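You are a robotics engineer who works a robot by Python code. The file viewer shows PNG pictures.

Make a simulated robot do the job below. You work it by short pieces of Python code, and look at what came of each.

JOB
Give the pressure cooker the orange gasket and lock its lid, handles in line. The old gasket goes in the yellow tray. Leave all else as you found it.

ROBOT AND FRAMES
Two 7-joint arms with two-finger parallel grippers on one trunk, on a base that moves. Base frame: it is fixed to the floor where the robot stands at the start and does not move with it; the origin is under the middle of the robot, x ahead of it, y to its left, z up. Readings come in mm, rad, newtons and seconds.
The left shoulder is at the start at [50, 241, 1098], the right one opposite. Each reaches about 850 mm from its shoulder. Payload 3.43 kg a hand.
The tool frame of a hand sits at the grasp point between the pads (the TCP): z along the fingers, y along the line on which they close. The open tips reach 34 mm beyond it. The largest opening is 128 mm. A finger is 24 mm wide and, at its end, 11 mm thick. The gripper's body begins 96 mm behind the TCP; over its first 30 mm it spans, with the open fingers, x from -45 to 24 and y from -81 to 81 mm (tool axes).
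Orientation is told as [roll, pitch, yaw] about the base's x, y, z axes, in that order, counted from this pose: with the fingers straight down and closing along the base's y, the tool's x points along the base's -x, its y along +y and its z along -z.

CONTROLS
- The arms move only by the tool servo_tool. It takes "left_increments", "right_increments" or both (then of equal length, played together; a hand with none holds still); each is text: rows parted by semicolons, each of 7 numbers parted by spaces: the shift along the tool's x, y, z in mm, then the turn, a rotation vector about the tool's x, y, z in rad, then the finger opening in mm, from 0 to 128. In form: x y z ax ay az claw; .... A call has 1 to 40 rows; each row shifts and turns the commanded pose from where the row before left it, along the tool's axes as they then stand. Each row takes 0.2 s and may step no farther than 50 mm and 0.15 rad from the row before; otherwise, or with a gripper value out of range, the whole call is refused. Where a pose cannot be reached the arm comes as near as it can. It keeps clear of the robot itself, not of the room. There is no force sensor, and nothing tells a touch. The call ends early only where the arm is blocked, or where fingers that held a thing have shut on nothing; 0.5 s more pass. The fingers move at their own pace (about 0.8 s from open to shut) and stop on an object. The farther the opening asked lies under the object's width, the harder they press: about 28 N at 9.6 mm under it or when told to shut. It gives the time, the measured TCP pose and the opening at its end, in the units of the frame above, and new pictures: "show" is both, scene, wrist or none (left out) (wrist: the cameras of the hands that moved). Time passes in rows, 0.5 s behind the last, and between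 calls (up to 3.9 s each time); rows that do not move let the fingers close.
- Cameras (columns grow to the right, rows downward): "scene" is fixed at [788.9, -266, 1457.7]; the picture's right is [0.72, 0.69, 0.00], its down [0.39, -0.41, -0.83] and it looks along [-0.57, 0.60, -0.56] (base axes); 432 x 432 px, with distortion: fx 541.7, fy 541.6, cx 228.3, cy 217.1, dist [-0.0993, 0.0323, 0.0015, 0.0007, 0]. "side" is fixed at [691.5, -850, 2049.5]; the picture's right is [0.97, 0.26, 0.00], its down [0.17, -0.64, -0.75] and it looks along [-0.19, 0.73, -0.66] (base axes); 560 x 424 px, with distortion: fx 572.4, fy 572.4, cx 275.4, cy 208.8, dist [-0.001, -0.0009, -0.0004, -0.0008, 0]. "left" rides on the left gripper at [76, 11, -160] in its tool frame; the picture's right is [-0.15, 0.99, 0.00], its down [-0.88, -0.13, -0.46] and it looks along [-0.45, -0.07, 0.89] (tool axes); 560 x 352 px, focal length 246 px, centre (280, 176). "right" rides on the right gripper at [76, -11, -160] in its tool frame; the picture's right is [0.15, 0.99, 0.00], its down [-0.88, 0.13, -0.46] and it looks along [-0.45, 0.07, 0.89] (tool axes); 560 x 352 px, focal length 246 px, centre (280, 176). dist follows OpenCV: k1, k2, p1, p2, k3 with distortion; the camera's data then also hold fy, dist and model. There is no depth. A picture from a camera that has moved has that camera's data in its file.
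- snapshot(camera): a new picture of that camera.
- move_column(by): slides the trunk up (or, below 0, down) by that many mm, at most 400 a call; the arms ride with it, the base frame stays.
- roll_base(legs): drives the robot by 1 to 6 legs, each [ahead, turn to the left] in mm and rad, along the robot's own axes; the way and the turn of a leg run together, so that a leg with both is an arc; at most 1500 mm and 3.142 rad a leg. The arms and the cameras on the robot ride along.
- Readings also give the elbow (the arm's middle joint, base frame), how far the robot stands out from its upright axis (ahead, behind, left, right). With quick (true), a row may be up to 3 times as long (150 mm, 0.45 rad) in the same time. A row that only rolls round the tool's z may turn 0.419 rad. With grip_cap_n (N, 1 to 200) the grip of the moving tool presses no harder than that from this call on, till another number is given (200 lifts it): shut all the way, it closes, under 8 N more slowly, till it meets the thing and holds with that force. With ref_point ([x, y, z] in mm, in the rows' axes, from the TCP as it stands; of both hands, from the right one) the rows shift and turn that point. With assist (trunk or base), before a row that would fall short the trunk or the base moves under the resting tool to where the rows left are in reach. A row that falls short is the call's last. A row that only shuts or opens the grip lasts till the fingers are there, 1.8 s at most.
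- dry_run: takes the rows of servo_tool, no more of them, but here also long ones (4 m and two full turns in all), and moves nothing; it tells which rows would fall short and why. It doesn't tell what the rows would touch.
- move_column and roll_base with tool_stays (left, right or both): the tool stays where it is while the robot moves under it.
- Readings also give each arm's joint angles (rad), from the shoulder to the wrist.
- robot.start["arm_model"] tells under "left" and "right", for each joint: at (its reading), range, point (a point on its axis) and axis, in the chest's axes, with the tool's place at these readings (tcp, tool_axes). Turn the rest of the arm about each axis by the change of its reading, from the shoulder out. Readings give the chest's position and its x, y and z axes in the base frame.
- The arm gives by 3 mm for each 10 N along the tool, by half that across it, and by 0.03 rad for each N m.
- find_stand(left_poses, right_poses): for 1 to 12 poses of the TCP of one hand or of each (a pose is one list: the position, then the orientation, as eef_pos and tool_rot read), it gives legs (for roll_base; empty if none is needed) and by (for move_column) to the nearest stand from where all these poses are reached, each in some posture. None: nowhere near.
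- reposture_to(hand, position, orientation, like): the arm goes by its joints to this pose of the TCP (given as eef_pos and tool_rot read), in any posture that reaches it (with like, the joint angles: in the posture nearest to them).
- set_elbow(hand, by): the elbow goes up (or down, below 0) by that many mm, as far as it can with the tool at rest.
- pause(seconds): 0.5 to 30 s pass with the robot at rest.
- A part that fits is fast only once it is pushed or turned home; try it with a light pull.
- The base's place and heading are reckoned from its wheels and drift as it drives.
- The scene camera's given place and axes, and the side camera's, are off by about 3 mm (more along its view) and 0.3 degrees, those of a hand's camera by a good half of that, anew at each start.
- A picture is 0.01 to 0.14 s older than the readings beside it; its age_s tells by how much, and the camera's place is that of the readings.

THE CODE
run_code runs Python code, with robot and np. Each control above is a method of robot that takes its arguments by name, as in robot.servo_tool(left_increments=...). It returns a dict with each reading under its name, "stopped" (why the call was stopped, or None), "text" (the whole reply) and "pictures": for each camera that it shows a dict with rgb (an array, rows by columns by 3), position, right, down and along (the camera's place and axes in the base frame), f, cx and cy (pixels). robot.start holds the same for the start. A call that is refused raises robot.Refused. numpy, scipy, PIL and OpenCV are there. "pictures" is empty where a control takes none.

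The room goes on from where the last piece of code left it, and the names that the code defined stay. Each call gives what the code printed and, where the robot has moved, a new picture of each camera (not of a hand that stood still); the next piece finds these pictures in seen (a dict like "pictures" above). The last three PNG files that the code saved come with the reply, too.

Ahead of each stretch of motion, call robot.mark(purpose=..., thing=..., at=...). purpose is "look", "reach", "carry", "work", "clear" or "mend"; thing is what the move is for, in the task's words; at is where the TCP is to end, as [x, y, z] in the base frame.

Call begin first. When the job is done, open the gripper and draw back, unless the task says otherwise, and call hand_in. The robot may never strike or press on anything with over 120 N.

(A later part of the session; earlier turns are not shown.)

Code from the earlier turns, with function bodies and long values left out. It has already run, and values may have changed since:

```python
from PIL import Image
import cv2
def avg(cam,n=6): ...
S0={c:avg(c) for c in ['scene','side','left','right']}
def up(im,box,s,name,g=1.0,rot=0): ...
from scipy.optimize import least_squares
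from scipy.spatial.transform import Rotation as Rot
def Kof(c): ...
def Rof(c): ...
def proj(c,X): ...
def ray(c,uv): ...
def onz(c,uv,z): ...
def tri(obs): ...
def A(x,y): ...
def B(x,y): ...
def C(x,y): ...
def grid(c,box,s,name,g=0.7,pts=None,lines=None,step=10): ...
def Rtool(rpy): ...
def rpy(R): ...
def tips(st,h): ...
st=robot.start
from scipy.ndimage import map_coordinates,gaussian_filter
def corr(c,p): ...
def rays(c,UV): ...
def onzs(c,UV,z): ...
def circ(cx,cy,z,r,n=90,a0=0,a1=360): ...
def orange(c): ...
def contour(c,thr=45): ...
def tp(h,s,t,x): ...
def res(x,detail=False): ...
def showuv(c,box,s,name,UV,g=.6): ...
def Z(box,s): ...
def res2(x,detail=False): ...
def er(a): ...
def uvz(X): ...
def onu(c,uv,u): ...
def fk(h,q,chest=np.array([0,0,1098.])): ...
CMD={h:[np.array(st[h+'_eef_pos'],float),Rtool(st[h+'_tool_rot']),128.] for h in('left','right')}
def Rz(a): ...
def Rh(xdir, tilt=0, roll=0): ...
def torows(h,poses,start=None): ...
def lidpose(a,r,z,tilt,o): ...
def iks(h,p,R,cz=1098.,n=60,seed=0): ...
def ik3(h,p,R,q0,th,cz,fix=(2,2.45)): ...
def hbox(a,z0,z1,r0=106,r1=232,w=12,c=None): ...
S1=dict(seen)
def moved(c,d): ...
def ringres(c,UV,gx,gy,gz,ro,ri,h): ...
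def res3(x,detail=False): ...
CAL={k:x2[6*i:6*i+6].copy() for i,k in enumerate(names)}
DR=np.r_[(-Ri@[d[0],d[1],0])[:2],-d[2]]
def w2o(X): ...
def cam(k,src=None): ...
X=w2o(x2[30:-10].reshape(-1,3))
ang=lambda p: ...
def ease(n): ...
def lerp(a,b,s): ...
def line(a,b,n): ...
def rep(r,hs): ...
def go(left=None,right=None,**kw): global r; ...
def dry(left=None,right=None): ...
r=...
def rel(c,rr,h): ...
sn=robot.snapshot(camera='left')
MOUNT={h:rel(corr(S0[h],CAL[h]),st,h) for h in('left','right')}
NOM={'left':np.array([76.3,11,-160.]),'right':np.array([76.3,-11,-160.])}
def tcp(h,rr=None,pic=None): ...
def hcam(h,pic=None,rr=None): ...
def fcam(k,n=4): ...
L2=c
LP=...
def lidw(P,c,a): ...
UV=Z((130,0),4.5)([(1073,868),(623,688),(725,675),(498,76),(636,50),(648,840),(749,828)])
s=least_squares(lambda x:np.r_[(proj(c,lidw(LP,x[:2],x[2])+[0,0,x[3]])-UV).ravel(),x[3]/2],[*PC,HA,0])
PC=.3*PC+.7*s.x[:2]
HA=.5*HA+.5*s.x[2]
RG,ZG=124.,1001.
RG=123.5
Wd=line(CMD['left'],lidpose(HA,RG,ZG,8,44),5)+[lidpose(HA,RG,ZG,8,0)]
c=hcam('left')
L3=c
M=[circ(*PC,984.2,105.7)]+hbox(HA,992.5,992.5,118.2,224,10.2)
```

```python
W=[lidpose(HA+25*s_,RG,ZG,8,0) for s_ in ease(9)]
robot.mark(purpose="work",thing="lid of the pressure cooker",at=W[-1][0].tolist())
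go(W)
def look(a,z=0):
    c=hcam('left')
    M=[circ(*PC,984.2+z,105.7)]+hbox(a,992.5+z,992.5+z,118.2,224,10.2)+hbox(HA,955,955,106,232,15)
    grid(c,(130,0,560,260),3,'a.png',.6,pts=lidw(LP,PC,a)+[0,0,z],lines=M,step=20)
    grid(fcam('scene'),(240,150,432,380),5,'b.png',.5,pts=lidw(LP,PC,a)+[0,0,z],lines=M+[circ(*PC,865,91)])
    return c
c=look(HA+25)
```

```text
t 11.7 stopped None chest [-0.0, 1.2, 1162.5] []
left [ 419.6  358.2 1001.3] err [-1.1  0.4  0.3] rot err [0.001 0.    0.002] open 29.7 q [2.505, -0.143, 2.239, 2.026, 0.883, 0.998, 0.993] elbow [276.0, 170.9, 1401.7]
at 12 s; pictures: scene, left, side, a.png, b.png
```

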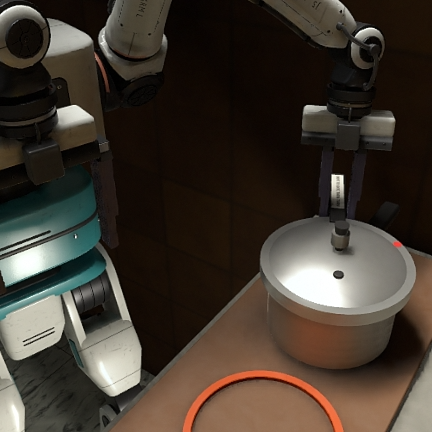

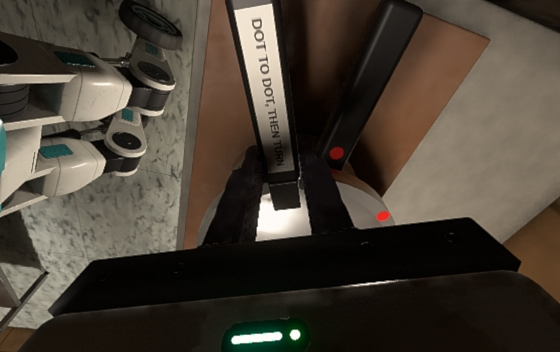

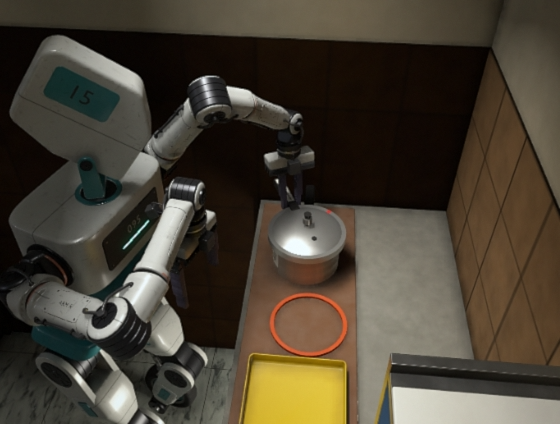

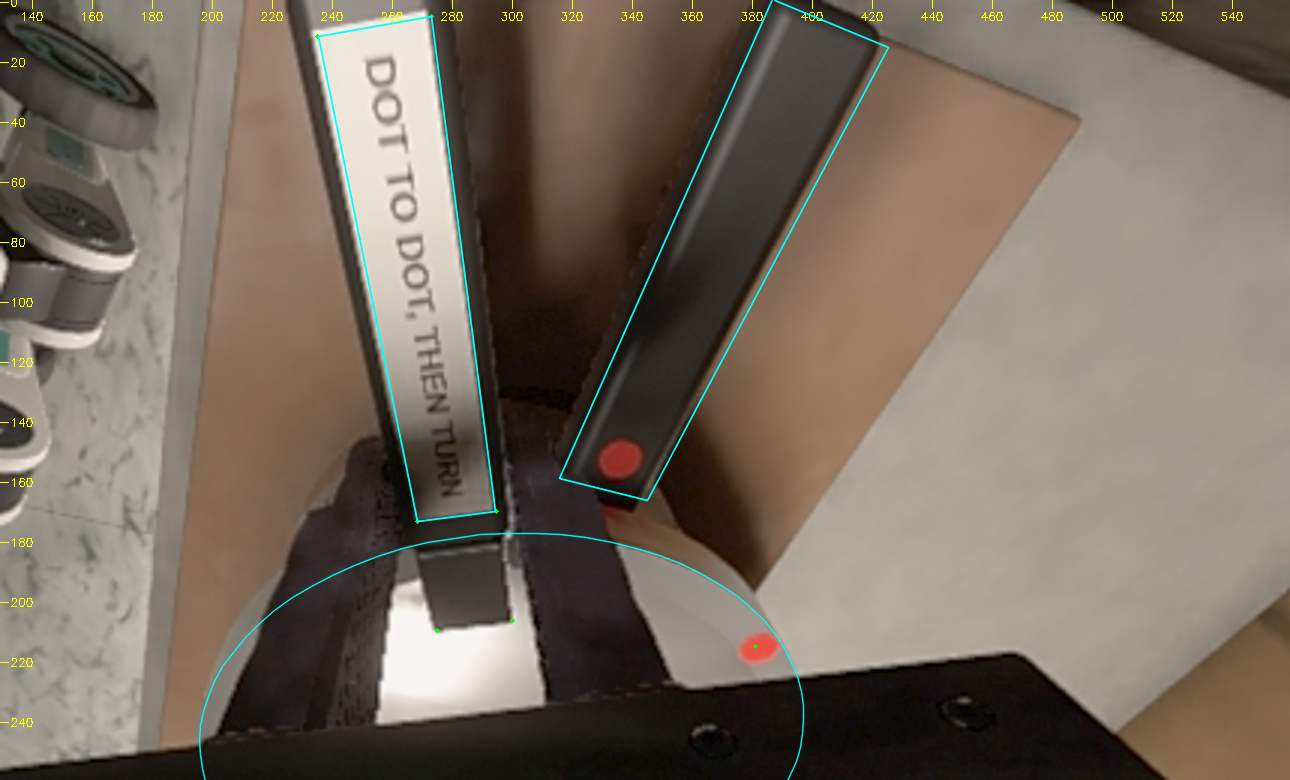

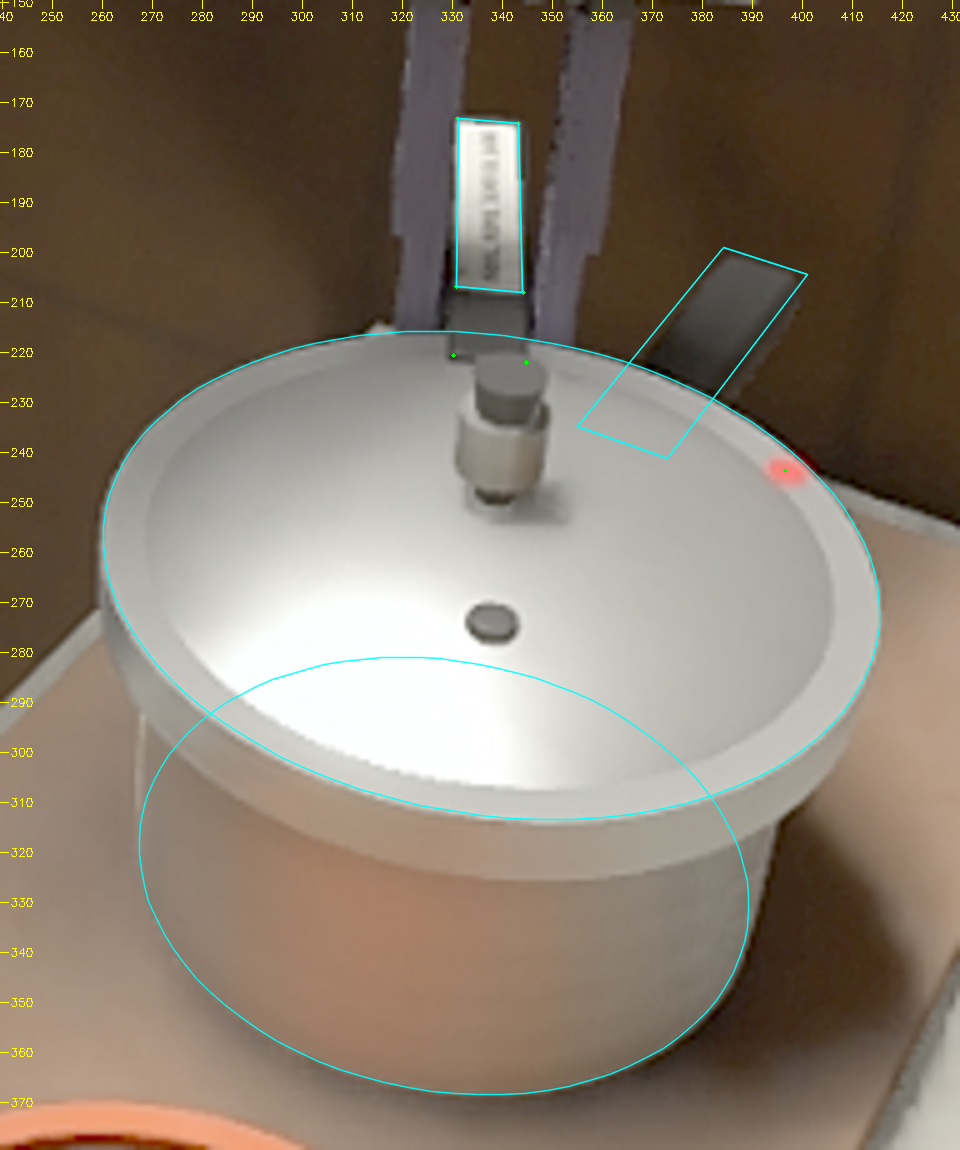

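```python
W=[lidpose(HA+25+35*s_,RG,ZG,8,0) for s_ in ease(11)]
if dry(W):
    robot.mark(purpose="work",thing="lid of the pressure cooker",at=W[-1][0].tolist())
    go(W)
    c=look(HA+60);L4=c;r4=r;SC4=fcam('scene')
```

```text
every row is in reach
t 14.8 stopped None chest [-0.0, 1.0, 1162.5] []
left [ 373.4  300.3 1001.8] err [-1.3  0.8  0.8] rot err [0.001 0.003 0.   ] open 29.7 q [2.724, -0.316, 2.421, 2.33, 0.902, 0.799, 1.658] elbow [206.1, 124.0, 1428.4]
at 15 s; pictures: scene, left, side, a.png, b.png
```

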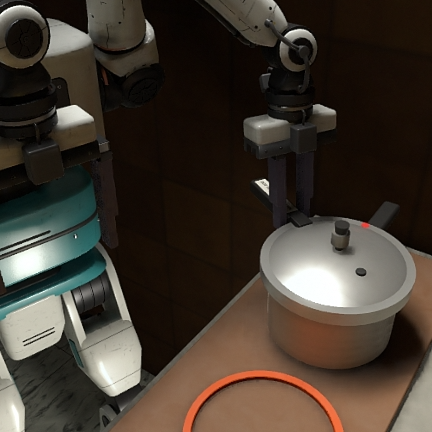

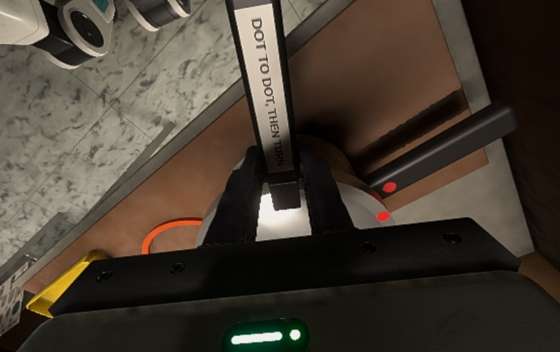

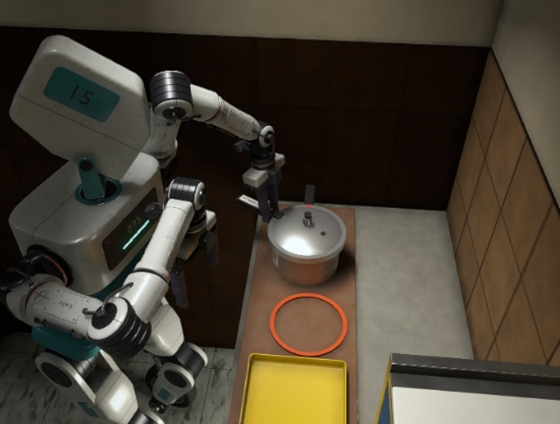

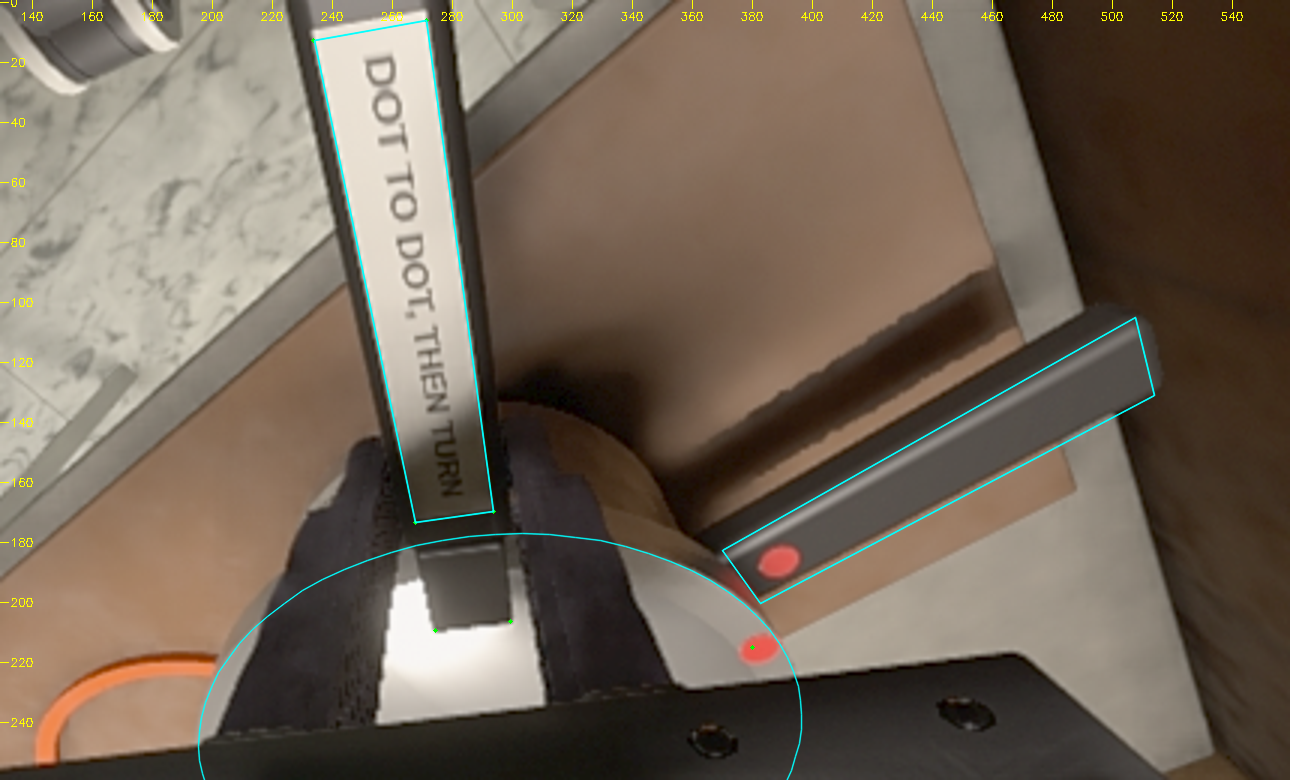

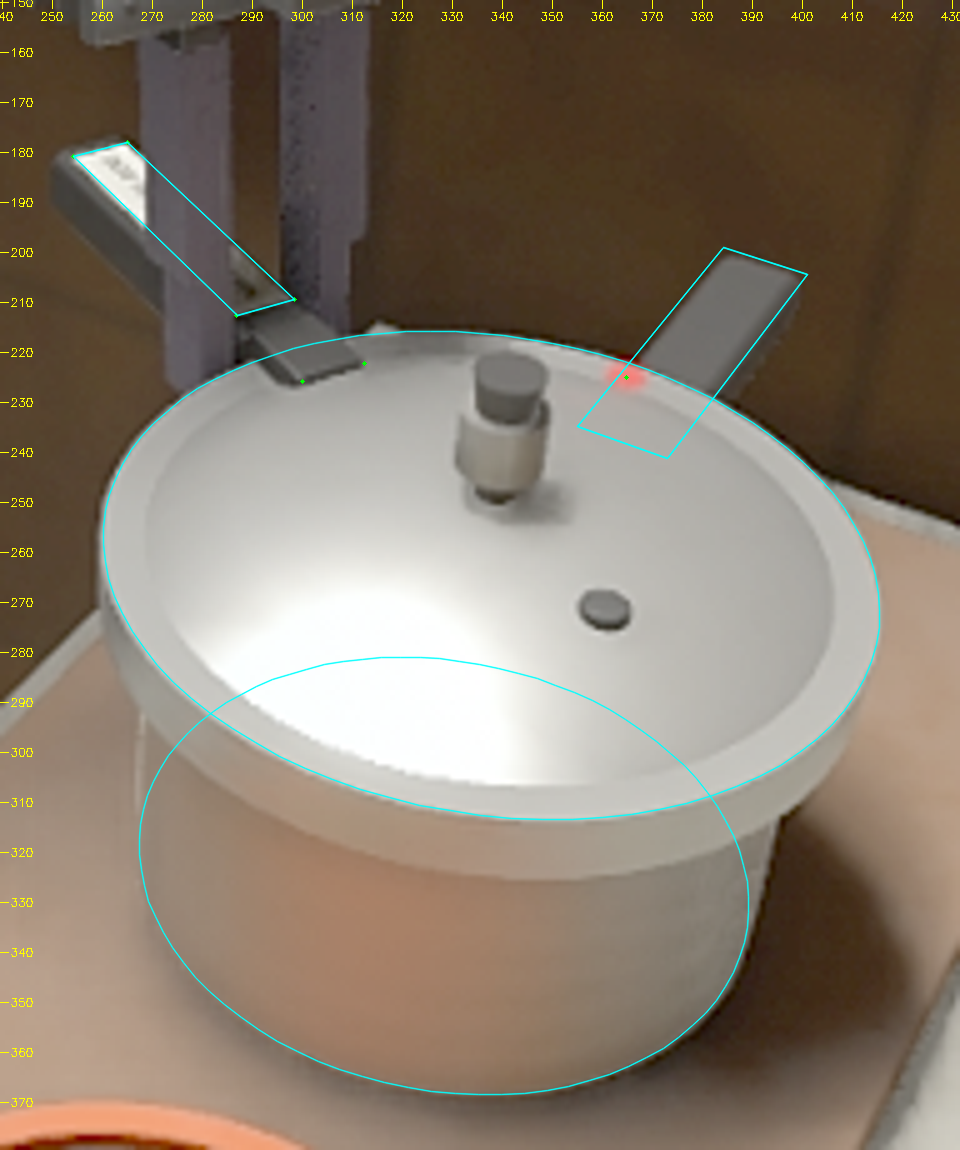

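```python
W=line(CMD['left'],lidpose(HA+60,RG,ZG+22,8,0),6)
robot.mark(purpose="carry",thing="lid of the pressure cooker",at=W[-1][0].tolist())
go(W)
c=look(HA+60,22);L5=c;r5=r
```

```text
t 16.7 stopped None chest [0.4, 0.1, 1162.9] []
left [ 373.5  298.8 1022.5] err [-1.2 -0.7 -0.5] rot err [0.001 0.009 0.003] open 30.1 q [2.826, -0.283, 2.461, 2.306, 0.742, 0.805, 1.803] elbow [184.6, 138.1, 1443.5]
at 17 s; pictures: scene, left, side, a.png, b.png
```

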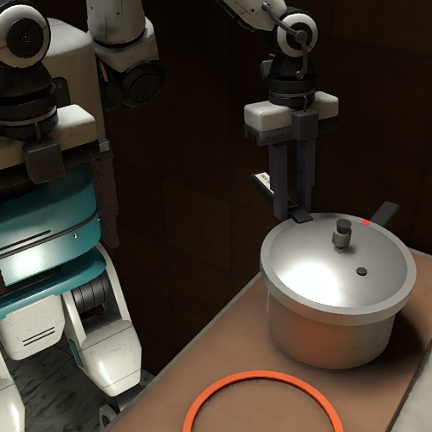

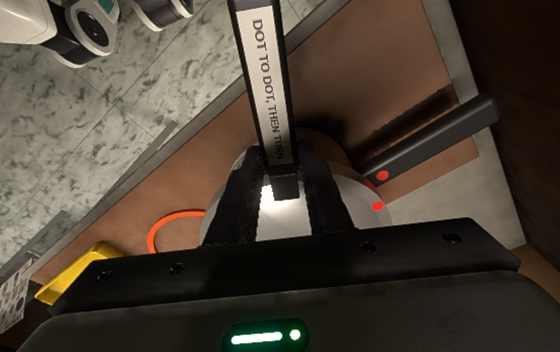

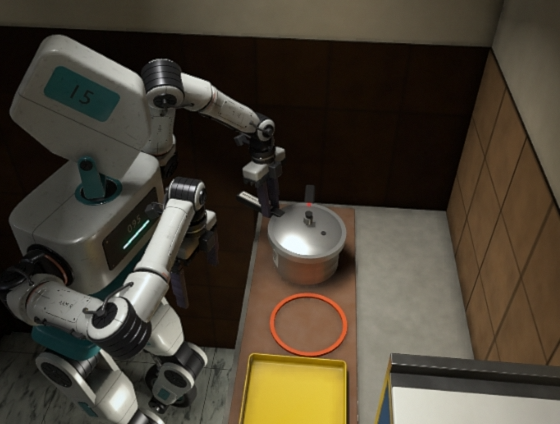

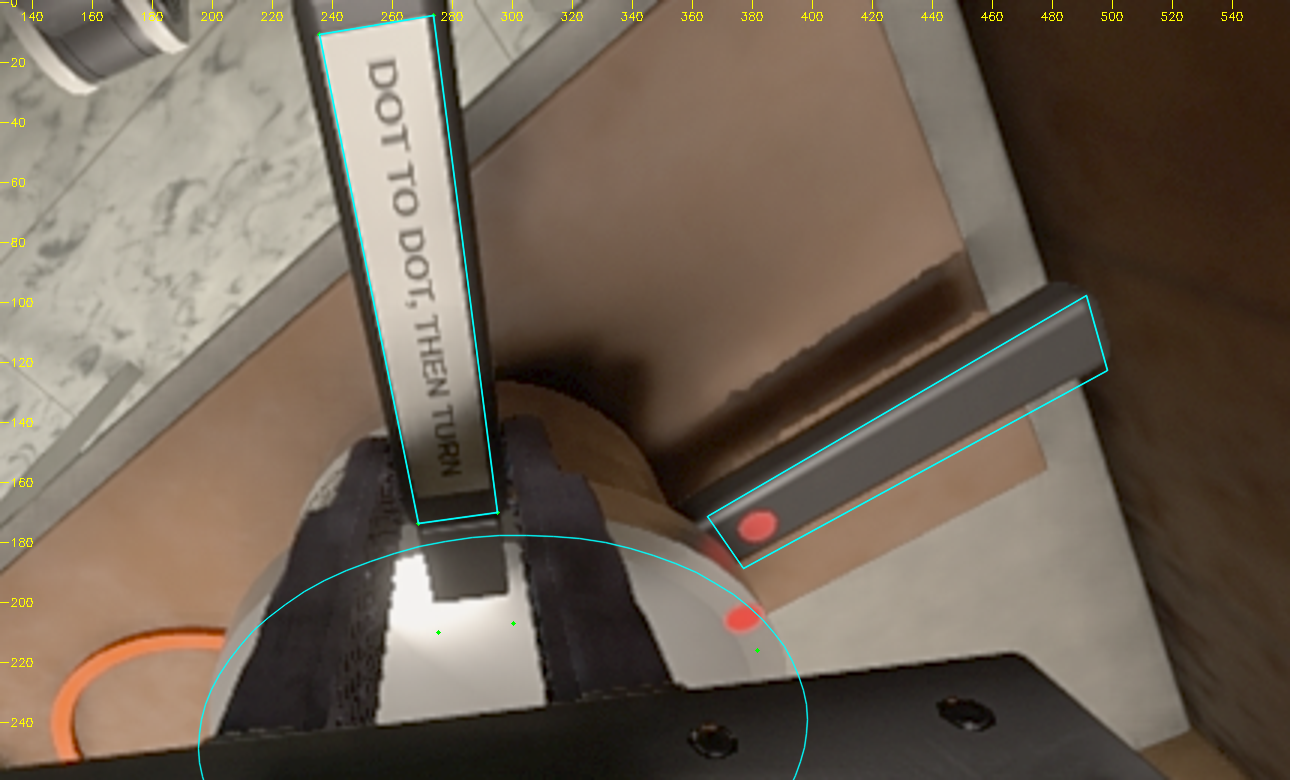

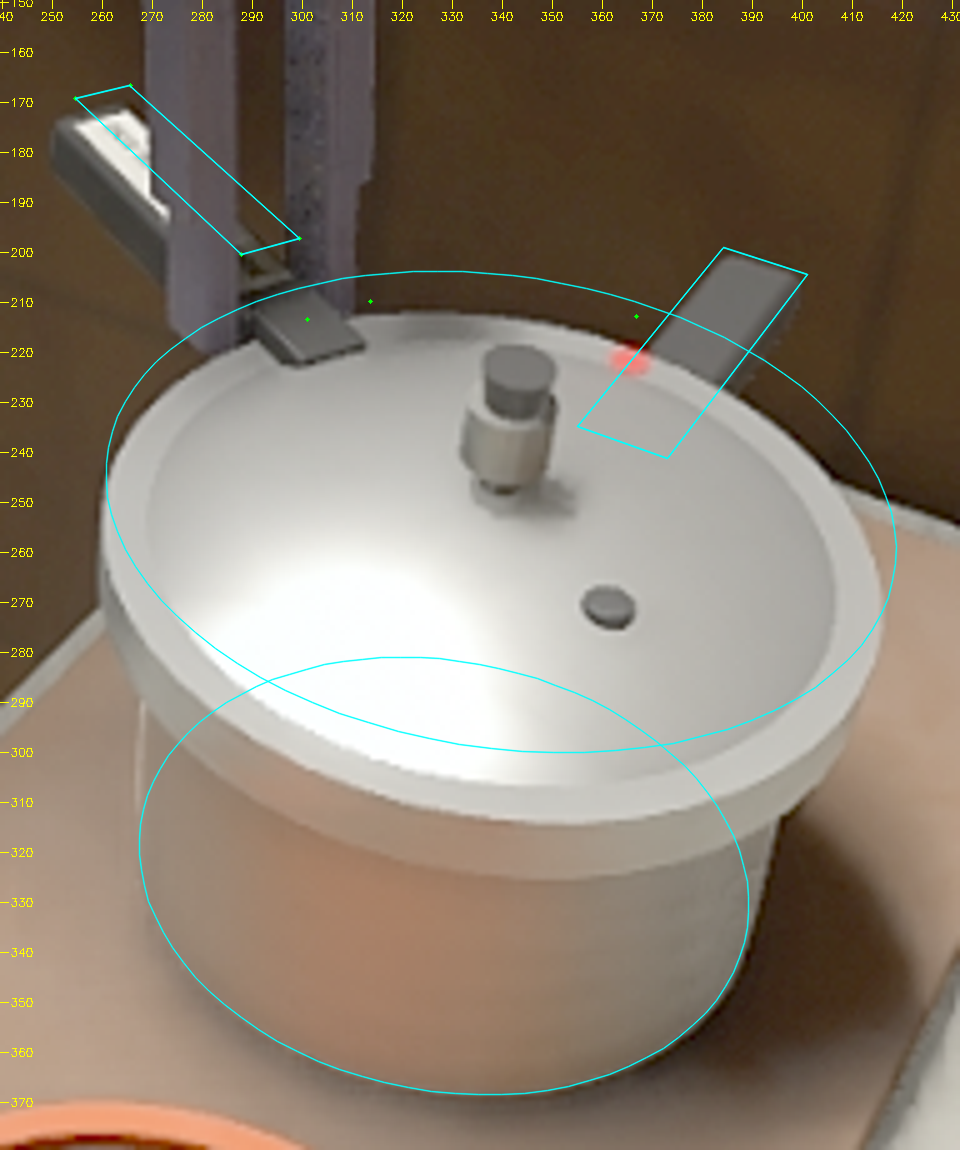

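```python
c=hcam('left',avg('left',8))
a=np.hstack([L3['rgb'][110:230,230:330],L4['rgb'][110:230,230:330],L5['rgb'][110:230,230:330],c['rgb'][110:230,230:330]])
up(a,(0,0,400,120),4.5,'a.png',.4)
s5=fcam('scene',8)
a=np.hstack([SC4['rgb'][160:250,245:330],s5['rgb'][160:250,245:330]]);up(a,(0,0,170,90),9,'b.png',.4)
grid(fcam('side',8),(230,170,360,300),8,'c.png',.5,pts=tips(r,'left'))
print(r['text'])
```

```text
t: 16.7
left_eef_pos: [373.5, 298.8, 1022.5]
left_tool_rot: [-0.002, -0.131, -0.36]
left_opening: 30.1
left_joint angles: [2.826, -0.283, 2.461, 2.306, 0.742, 0.805, 1.803]
left_elbow: [184.6, 138.1, 1443.5]
right_eef_pos: [300.6, -53.7, 1085.7]
right_tool_rot: [0.0, 0.0, -0.162]
right_opening: 127.9
right_joint angles: [1.885, 0.241, -1.333, 1.92, -1.169, 1.745, -1.389]
right_elbow: [287.5, -346.2, 1260.5]
left joints allow a turn about the tool's z of: [4.887, 0.0]
trunk travel left (down, up): [-334.0, 67.0]
robot x, y, heading: [-1.6, -0.9, -0.165]
stands out: [403.0, 280.0, 428.0, 353.0]
chest position: [0.4, 0.1, 1162.9]
chest axes: [[0.9868, -0.1621, -0.0004], [0.1621, 0.9868, -0.0002], [0.0005, 0.0001, 1.0]]
at 17 s; pictures: a.png, b.png, c.png
```

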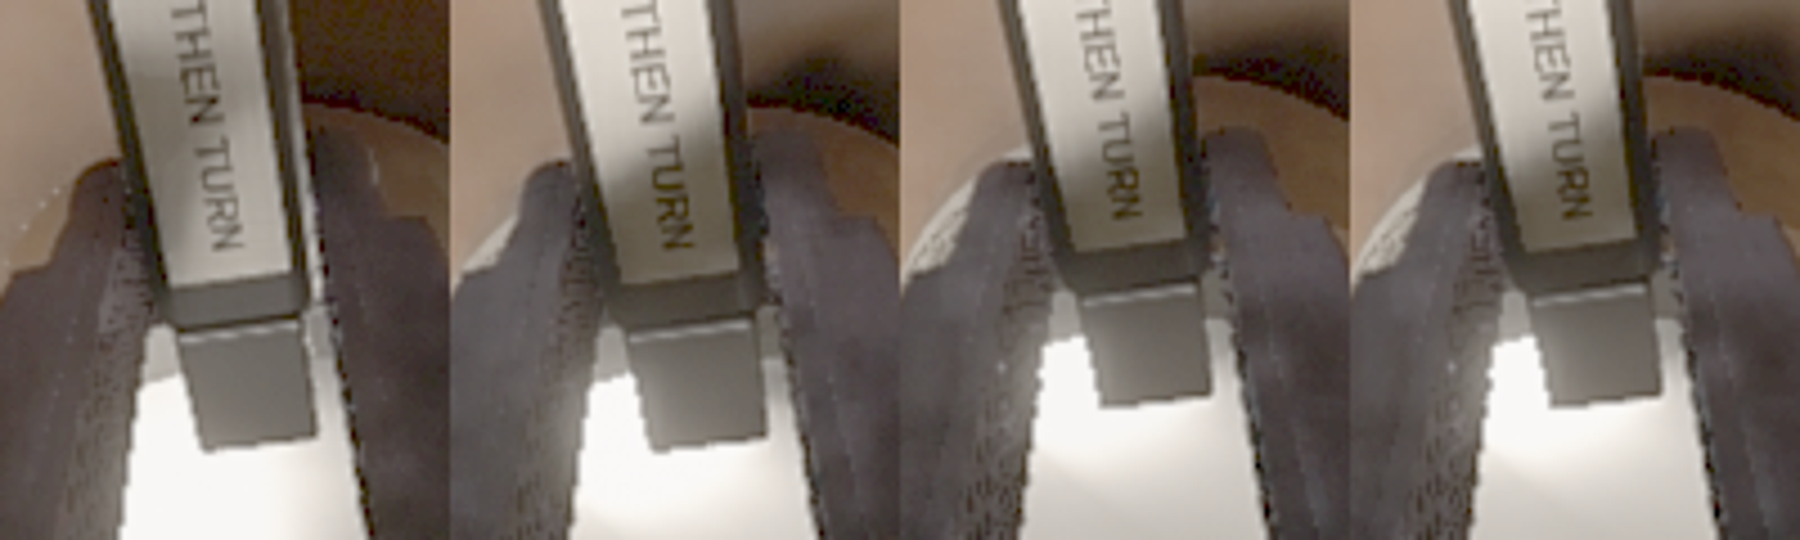

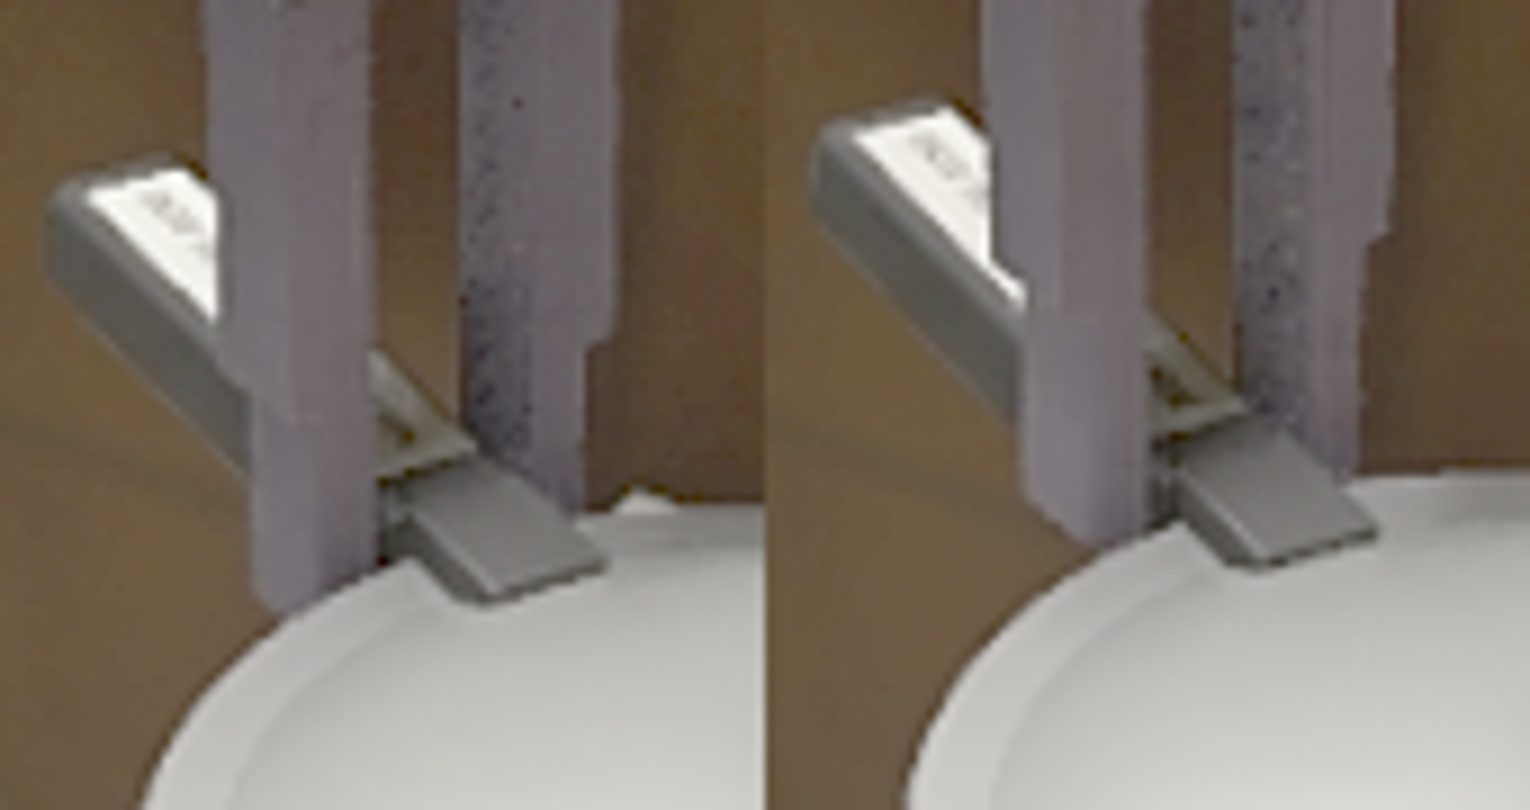

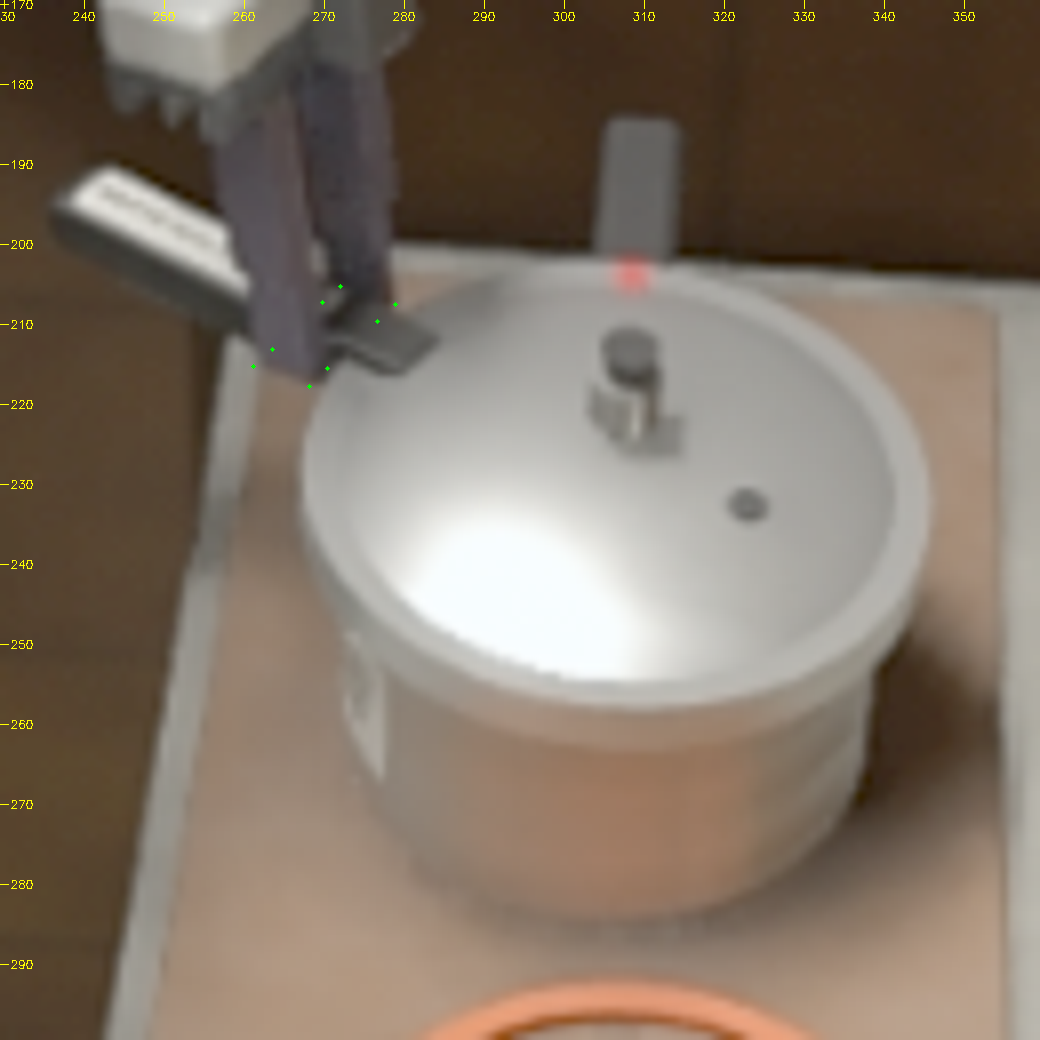

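```python
import matplotlib
matplotlib.use('Agg')
import matplotlib.pyplot as plt
fig,ax=plt.subplots(2,1,figsize=(14,10))
for k,(c,a) in enumerate([(L4,HA+60),(L2,HA)]):
    g=c['rgb'].astype(float).mean(2)
    for v in(135,160,190,215):
        u=np.linspace(-22,22,221);P_=lidw(np.c_[u,np.full_like(u,v),np.full_like(u,987.5)],PC,a);uv=proj(c,P_)
        ax[k].plot(u,map_coordinates(g,[uv[:,1],uv[:,0]],order=1),label=str(v))
    ax[k].set_xticks(range(-22,23,2));ax[k].grid();ax[k].legend()
plt.tight_layout();plt.savefig('a.png')
up(np.hstack([L3['rgb'][130:215,250:320],L4['rgb'][130:215,250:320]]),(0,0,140,85),12,'b.png',.35)
```

```text
Traceback (most recent call last):
  File "code24", line 2, in <module>
    import matplotlib
ModuleNotFoundError: No module named 'matplotlib'
at 17 s; pictures: none, as the robot has not moved
```

```python
def rect(c,a,z,ur,vr,s=10,g=.35,cen=None,tick=2):
    cen=PC if cen is None else cen
    u,v=np.meshgrid(np.arange(ur[0],ur[1],1/s),np.arange(vr[1],vr[0],-1/s))
    uv=proj(c,lidw(np.c_[u.ravel(),v.ravel(),np.full(u.size,z)],cen,a)).astype(np.float32)
    im=cv2.remap((255*(c['rgb']/255.)**g).astype(np.uint8),uv[:,0].reshape(u.shape),uv[:,1].reshape(u.shape),cv2.INTER_CUBIC)
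    for t in range(int(ur[0]),int(ur[1]),tick):
        x=int((t-ur[0])*s)
        for y in range(0,im.shape[0],200): cv2.line(im,(x,y),(x,y+(14 if t%(5*tick)==0 else 6)),(255,255,0),1)
    return im
Image.fromarray(np.hstack([rect(L4,HA+60,987.5,(-30,30),(90,190)),rect(L3,HA,987.5,(-30,30),(90,190)),rect(L5,HA+60,995.5,(-30,30),(90,190))])).save('a.png')
```

```text
at 17 s; pictures: a.png
```

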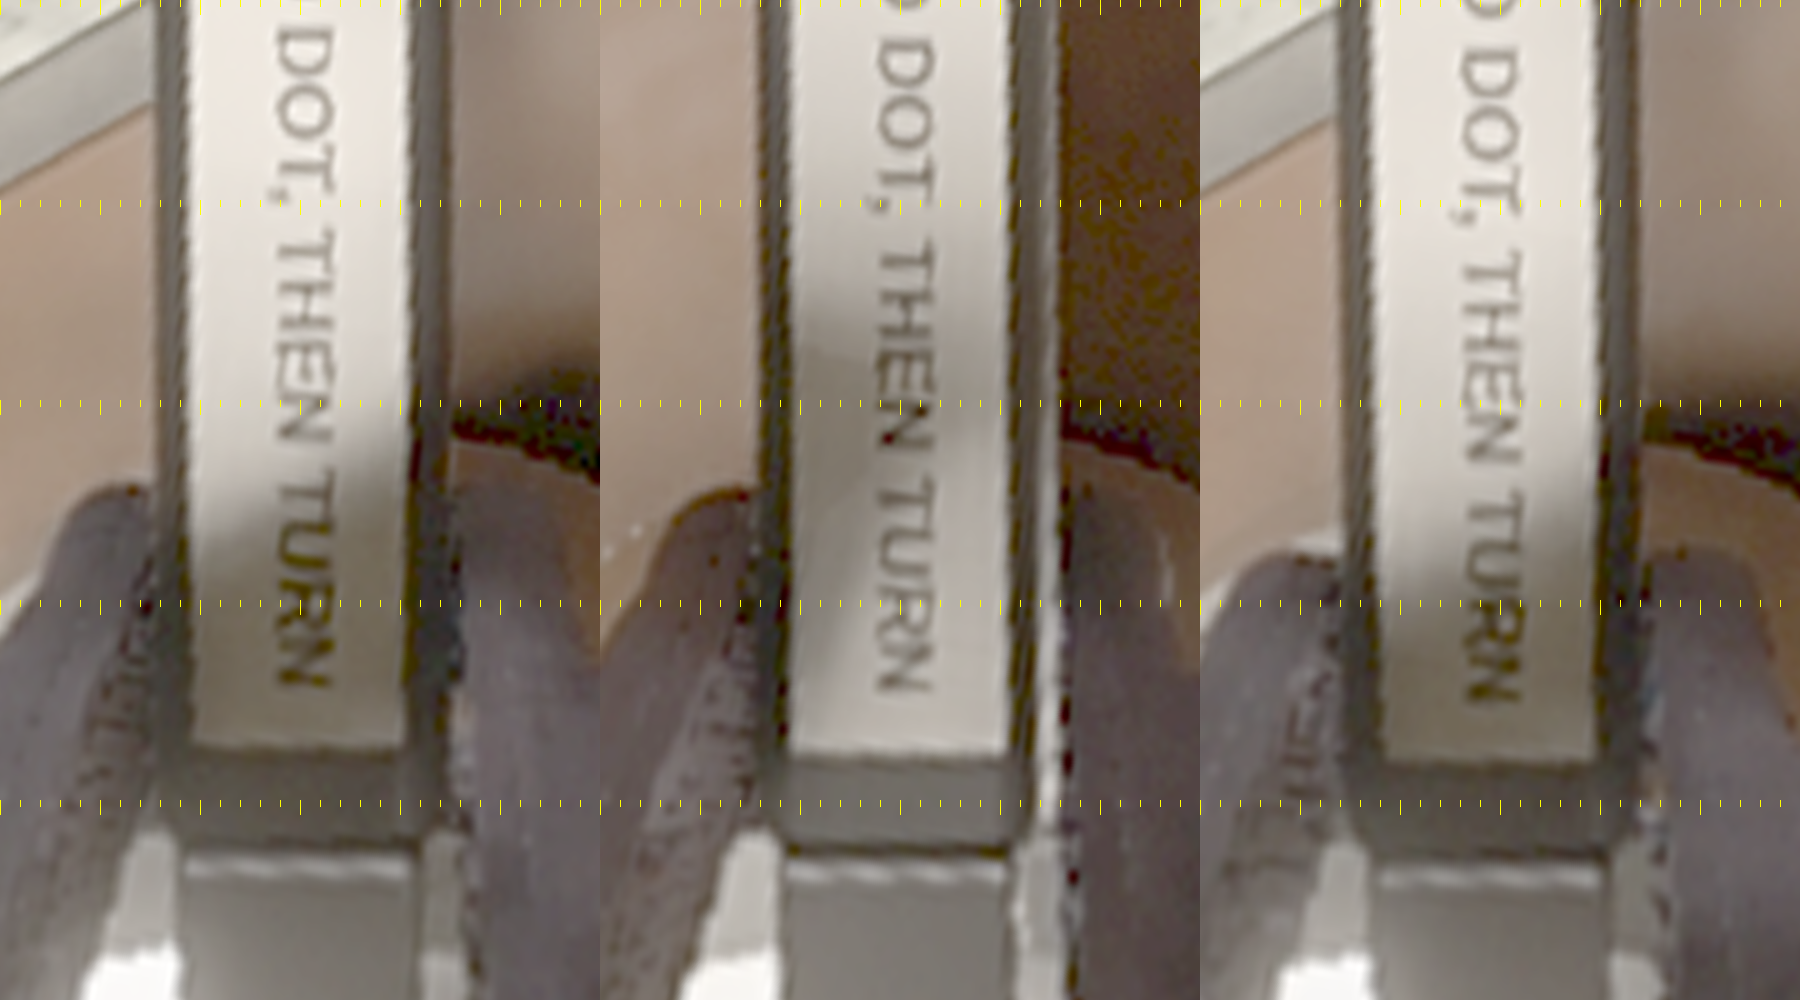

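```python
def edgepts(c,curve,w=3,pol=0,minc=6):
    g=gaussian_filter(255*(c['rgb'].astype(float).mean(2)/255)**.7,.6);U=proj(c,curve);T=np.gradient(U,axis=0);N=np.c_[T[:,1],-T[:,0]];N/=np.linalg.norm(N,axis=1)[:,None]
    t=np.arange(-w,w+.01,.1);out=[]
    for u,n in zip(U,N):
        P_=u+t[:,None]*n;pr=map_coordinates(g,[P_[:,1],P_[:,0]],order=3,mode='nearest');d=np.gradient(pr)/.1
        s_=abs(d) if pol==0 else pol*d;i=s_.argmax();out.append([*P_[i],t[i],d[i] if 0<i<len(t)-1 else 0])
    return np.array(out)
def lidT(x,P_):  # x: dx,dy,dz,rx,ry,rz about the rim's centre
    c0=np.r_[PC,984.2];return (P_-c0)@Rot.from_rotvec(x[3:6]).as_matrix().T+c0+x[:3]
rim=circ(*PC,984.2,105.7,73);rimb=circ(*PC,963.4,105.7,73)
ax=er(HA+60-90);xg=np.r_[0,0,3.5,ax*.035]
e4=edgepts(SC4,rim,2);e5=edgepts(s5,lidT(xg,rim),2);b4=edgepts(SC4,rimb,2);b5=edgepts(s5,lidT(xg,rimb),2)
print(np.c_[np.arange(0,361,5),e4[:,2],e5[:,2],e5[:,2]-e4[:,2],e4[:,3],b5[:,2]-b4[:,2],b4[:,3]][::2].round(1))
d=np.clip(128+4*(s5['rgb'].astype(float)-SC4['rgb']),0,255).astype(np.uint8);up(d,(240,150,432,380),5,'a.png')
print(np.array(r4['left_joint angles']),r4['left_eef_pos'],L4['tcp'][0],L5['tcp'][0])
```

```text
[[  0.   -0.5  -0.8  -0.3  29.7  -0.5  26.3]
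 [ 10.   -0.2  -0.5  -0.3  27.3  -0.4   7.8]
 [ 20.   -0.2  -0.7  -0.5  23.4  -1.   29.8]
 [ 30.   -0.2  -0.5  -0.3  27.8   0.    0. ]
 [ 40.    0.1  -0.1  -0.2  29.9   2.8  -0.4]
 [ 50.    0.1   0.2   0.1  34.   -0.5 -14.7]
 [ 60.   -0.3  -0.2   0.1  76.5   0.1 -18.5]
 [ 70.    0.1  -0.2  -0.3  85.6  -0.4   2.7]
 [ 80.    0.1  -0.1  -0.2  82.6   0.    0. ]
 [ 90.    0.2  -0.1  -0.3  47.9   0.    0. ]
 [100.    0.    0.1   0.1  64.2  -4.    0. ]
 [110.    0.4  -0.1  -0.5  83.6   0.    0. ]
 [120.    0.1   0.1   0.   66.8   1.7 -18.8]
 [130.   -0.1   0.1   0.2  31.9  -0.8   2.8]
 [140.   -1.1   0.3   1.4  48.6   0.    0. ]
 [150.   -2.   -2.    0.    0.    0.    0. ]
 [160.    0.4   0.3  -0.1   5.9  -1.7   5.4]
 [170.    0.1   0.   -0.1  55.3   0.9   4. ]
 [180.    0.   -0.2  -0.2  41.    0.5  -7.3]
 [190.   -0.1  -0.1   0.   66.9   0.7  -7.5]
 [200.   -0.2  -0.1   0.1  69.8   0.4   0. ]
 [210.   -0.4  -0.2   0.2  67.1   0.4  68.4]
 [220.   -0.6  -0.3   0.3  68.6   0.    0. ]
 [230.   -1.3  -0.4   0.9  48.6   1.   -9.6]
 [240.   -0.6  -0.2   0.4  48.5   1.4   7.8]
 [250.   -0.6  -0.4   0.2  35.1  -1.1   9.6]
 [260.   -0.5  -0.3   0.2  36.   -0.1  15.5]
 [270.   -0.6  -0.5   0.1  41.3   0.1  14.4]
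 [280.   -0.8  -0.8   0.   37.1  -0.1  14.7]
 [290.   -0.5  -0.7  -0.2  39.5  -0.1  14. ]
 [300.   -0.5  -0.7  -0.2  36.4  -0.3  11.7]
 [310.   -0.4  -0.8  -0.4  42.2  -0.5  18.9]
 [320.   -0.6  -0.8  -0.2  36.9  -0.5  19. ]
 [330.   -0.3  -0.9  -0.6  29.3  -0.4  22.6]
 [340.   -0.5  -1.   -0.5  29.3  -0.5  21.9]
 [350.   -0.4  -0.8  -0.4  28.3  -0.6  48.3]
 [360.   -0.5  -0.8  -0.3  29.5  -0.5  26.9]]
[ 2.724 -0.316  2.421  2.33   0.902  0.799  1.658] [373.4, 300.3, 1001.8] [ 373.383  299.931 1001.897] [ 373.67   298.739 1022.368]
at 17 s; pictures: a.png
```

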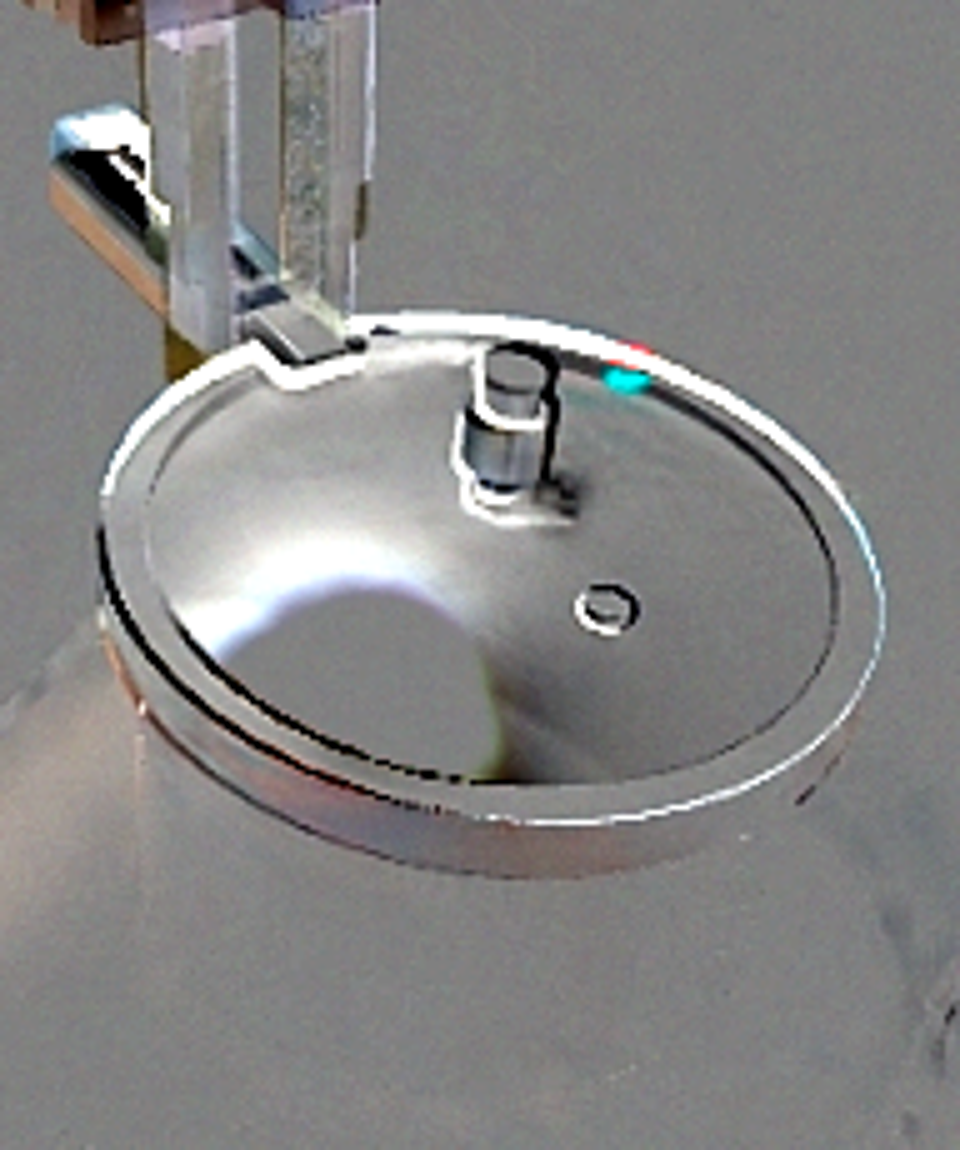

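```python
r=robot.pause(seconds=1.0);rep(r,['left'])
s6=fcam('scene',8);L6=hcam('left')
d=np.clip(128+4*(s6['rgb'].astype(float)-s5['rgb']),0,255).astype(np.uint8);up(d,(240,100,432,380),4,'a.png')
d=np.clip(128+4*(L6['rgb'].astype(float)-L5['rgb']),0,255).astype(np.uint8);up(d,(180,0,420,260),4,'b.png')
```

```text
t 17.7 stopped None chest [0.3, 0.1, 1162.9] []
left [ 373.3  299.  1022.1] err [-1.4 -0.5 -0.9] rot err [0.001 0.005 0.   ] open 29.7 q [2.827, -0.281, 2.461, 2.309, 0.744, 0.799, 1.798] elbow [184.5, 140.2, 1448.1]
at 18 s; pictures: scene, side, a.png, b.png
```

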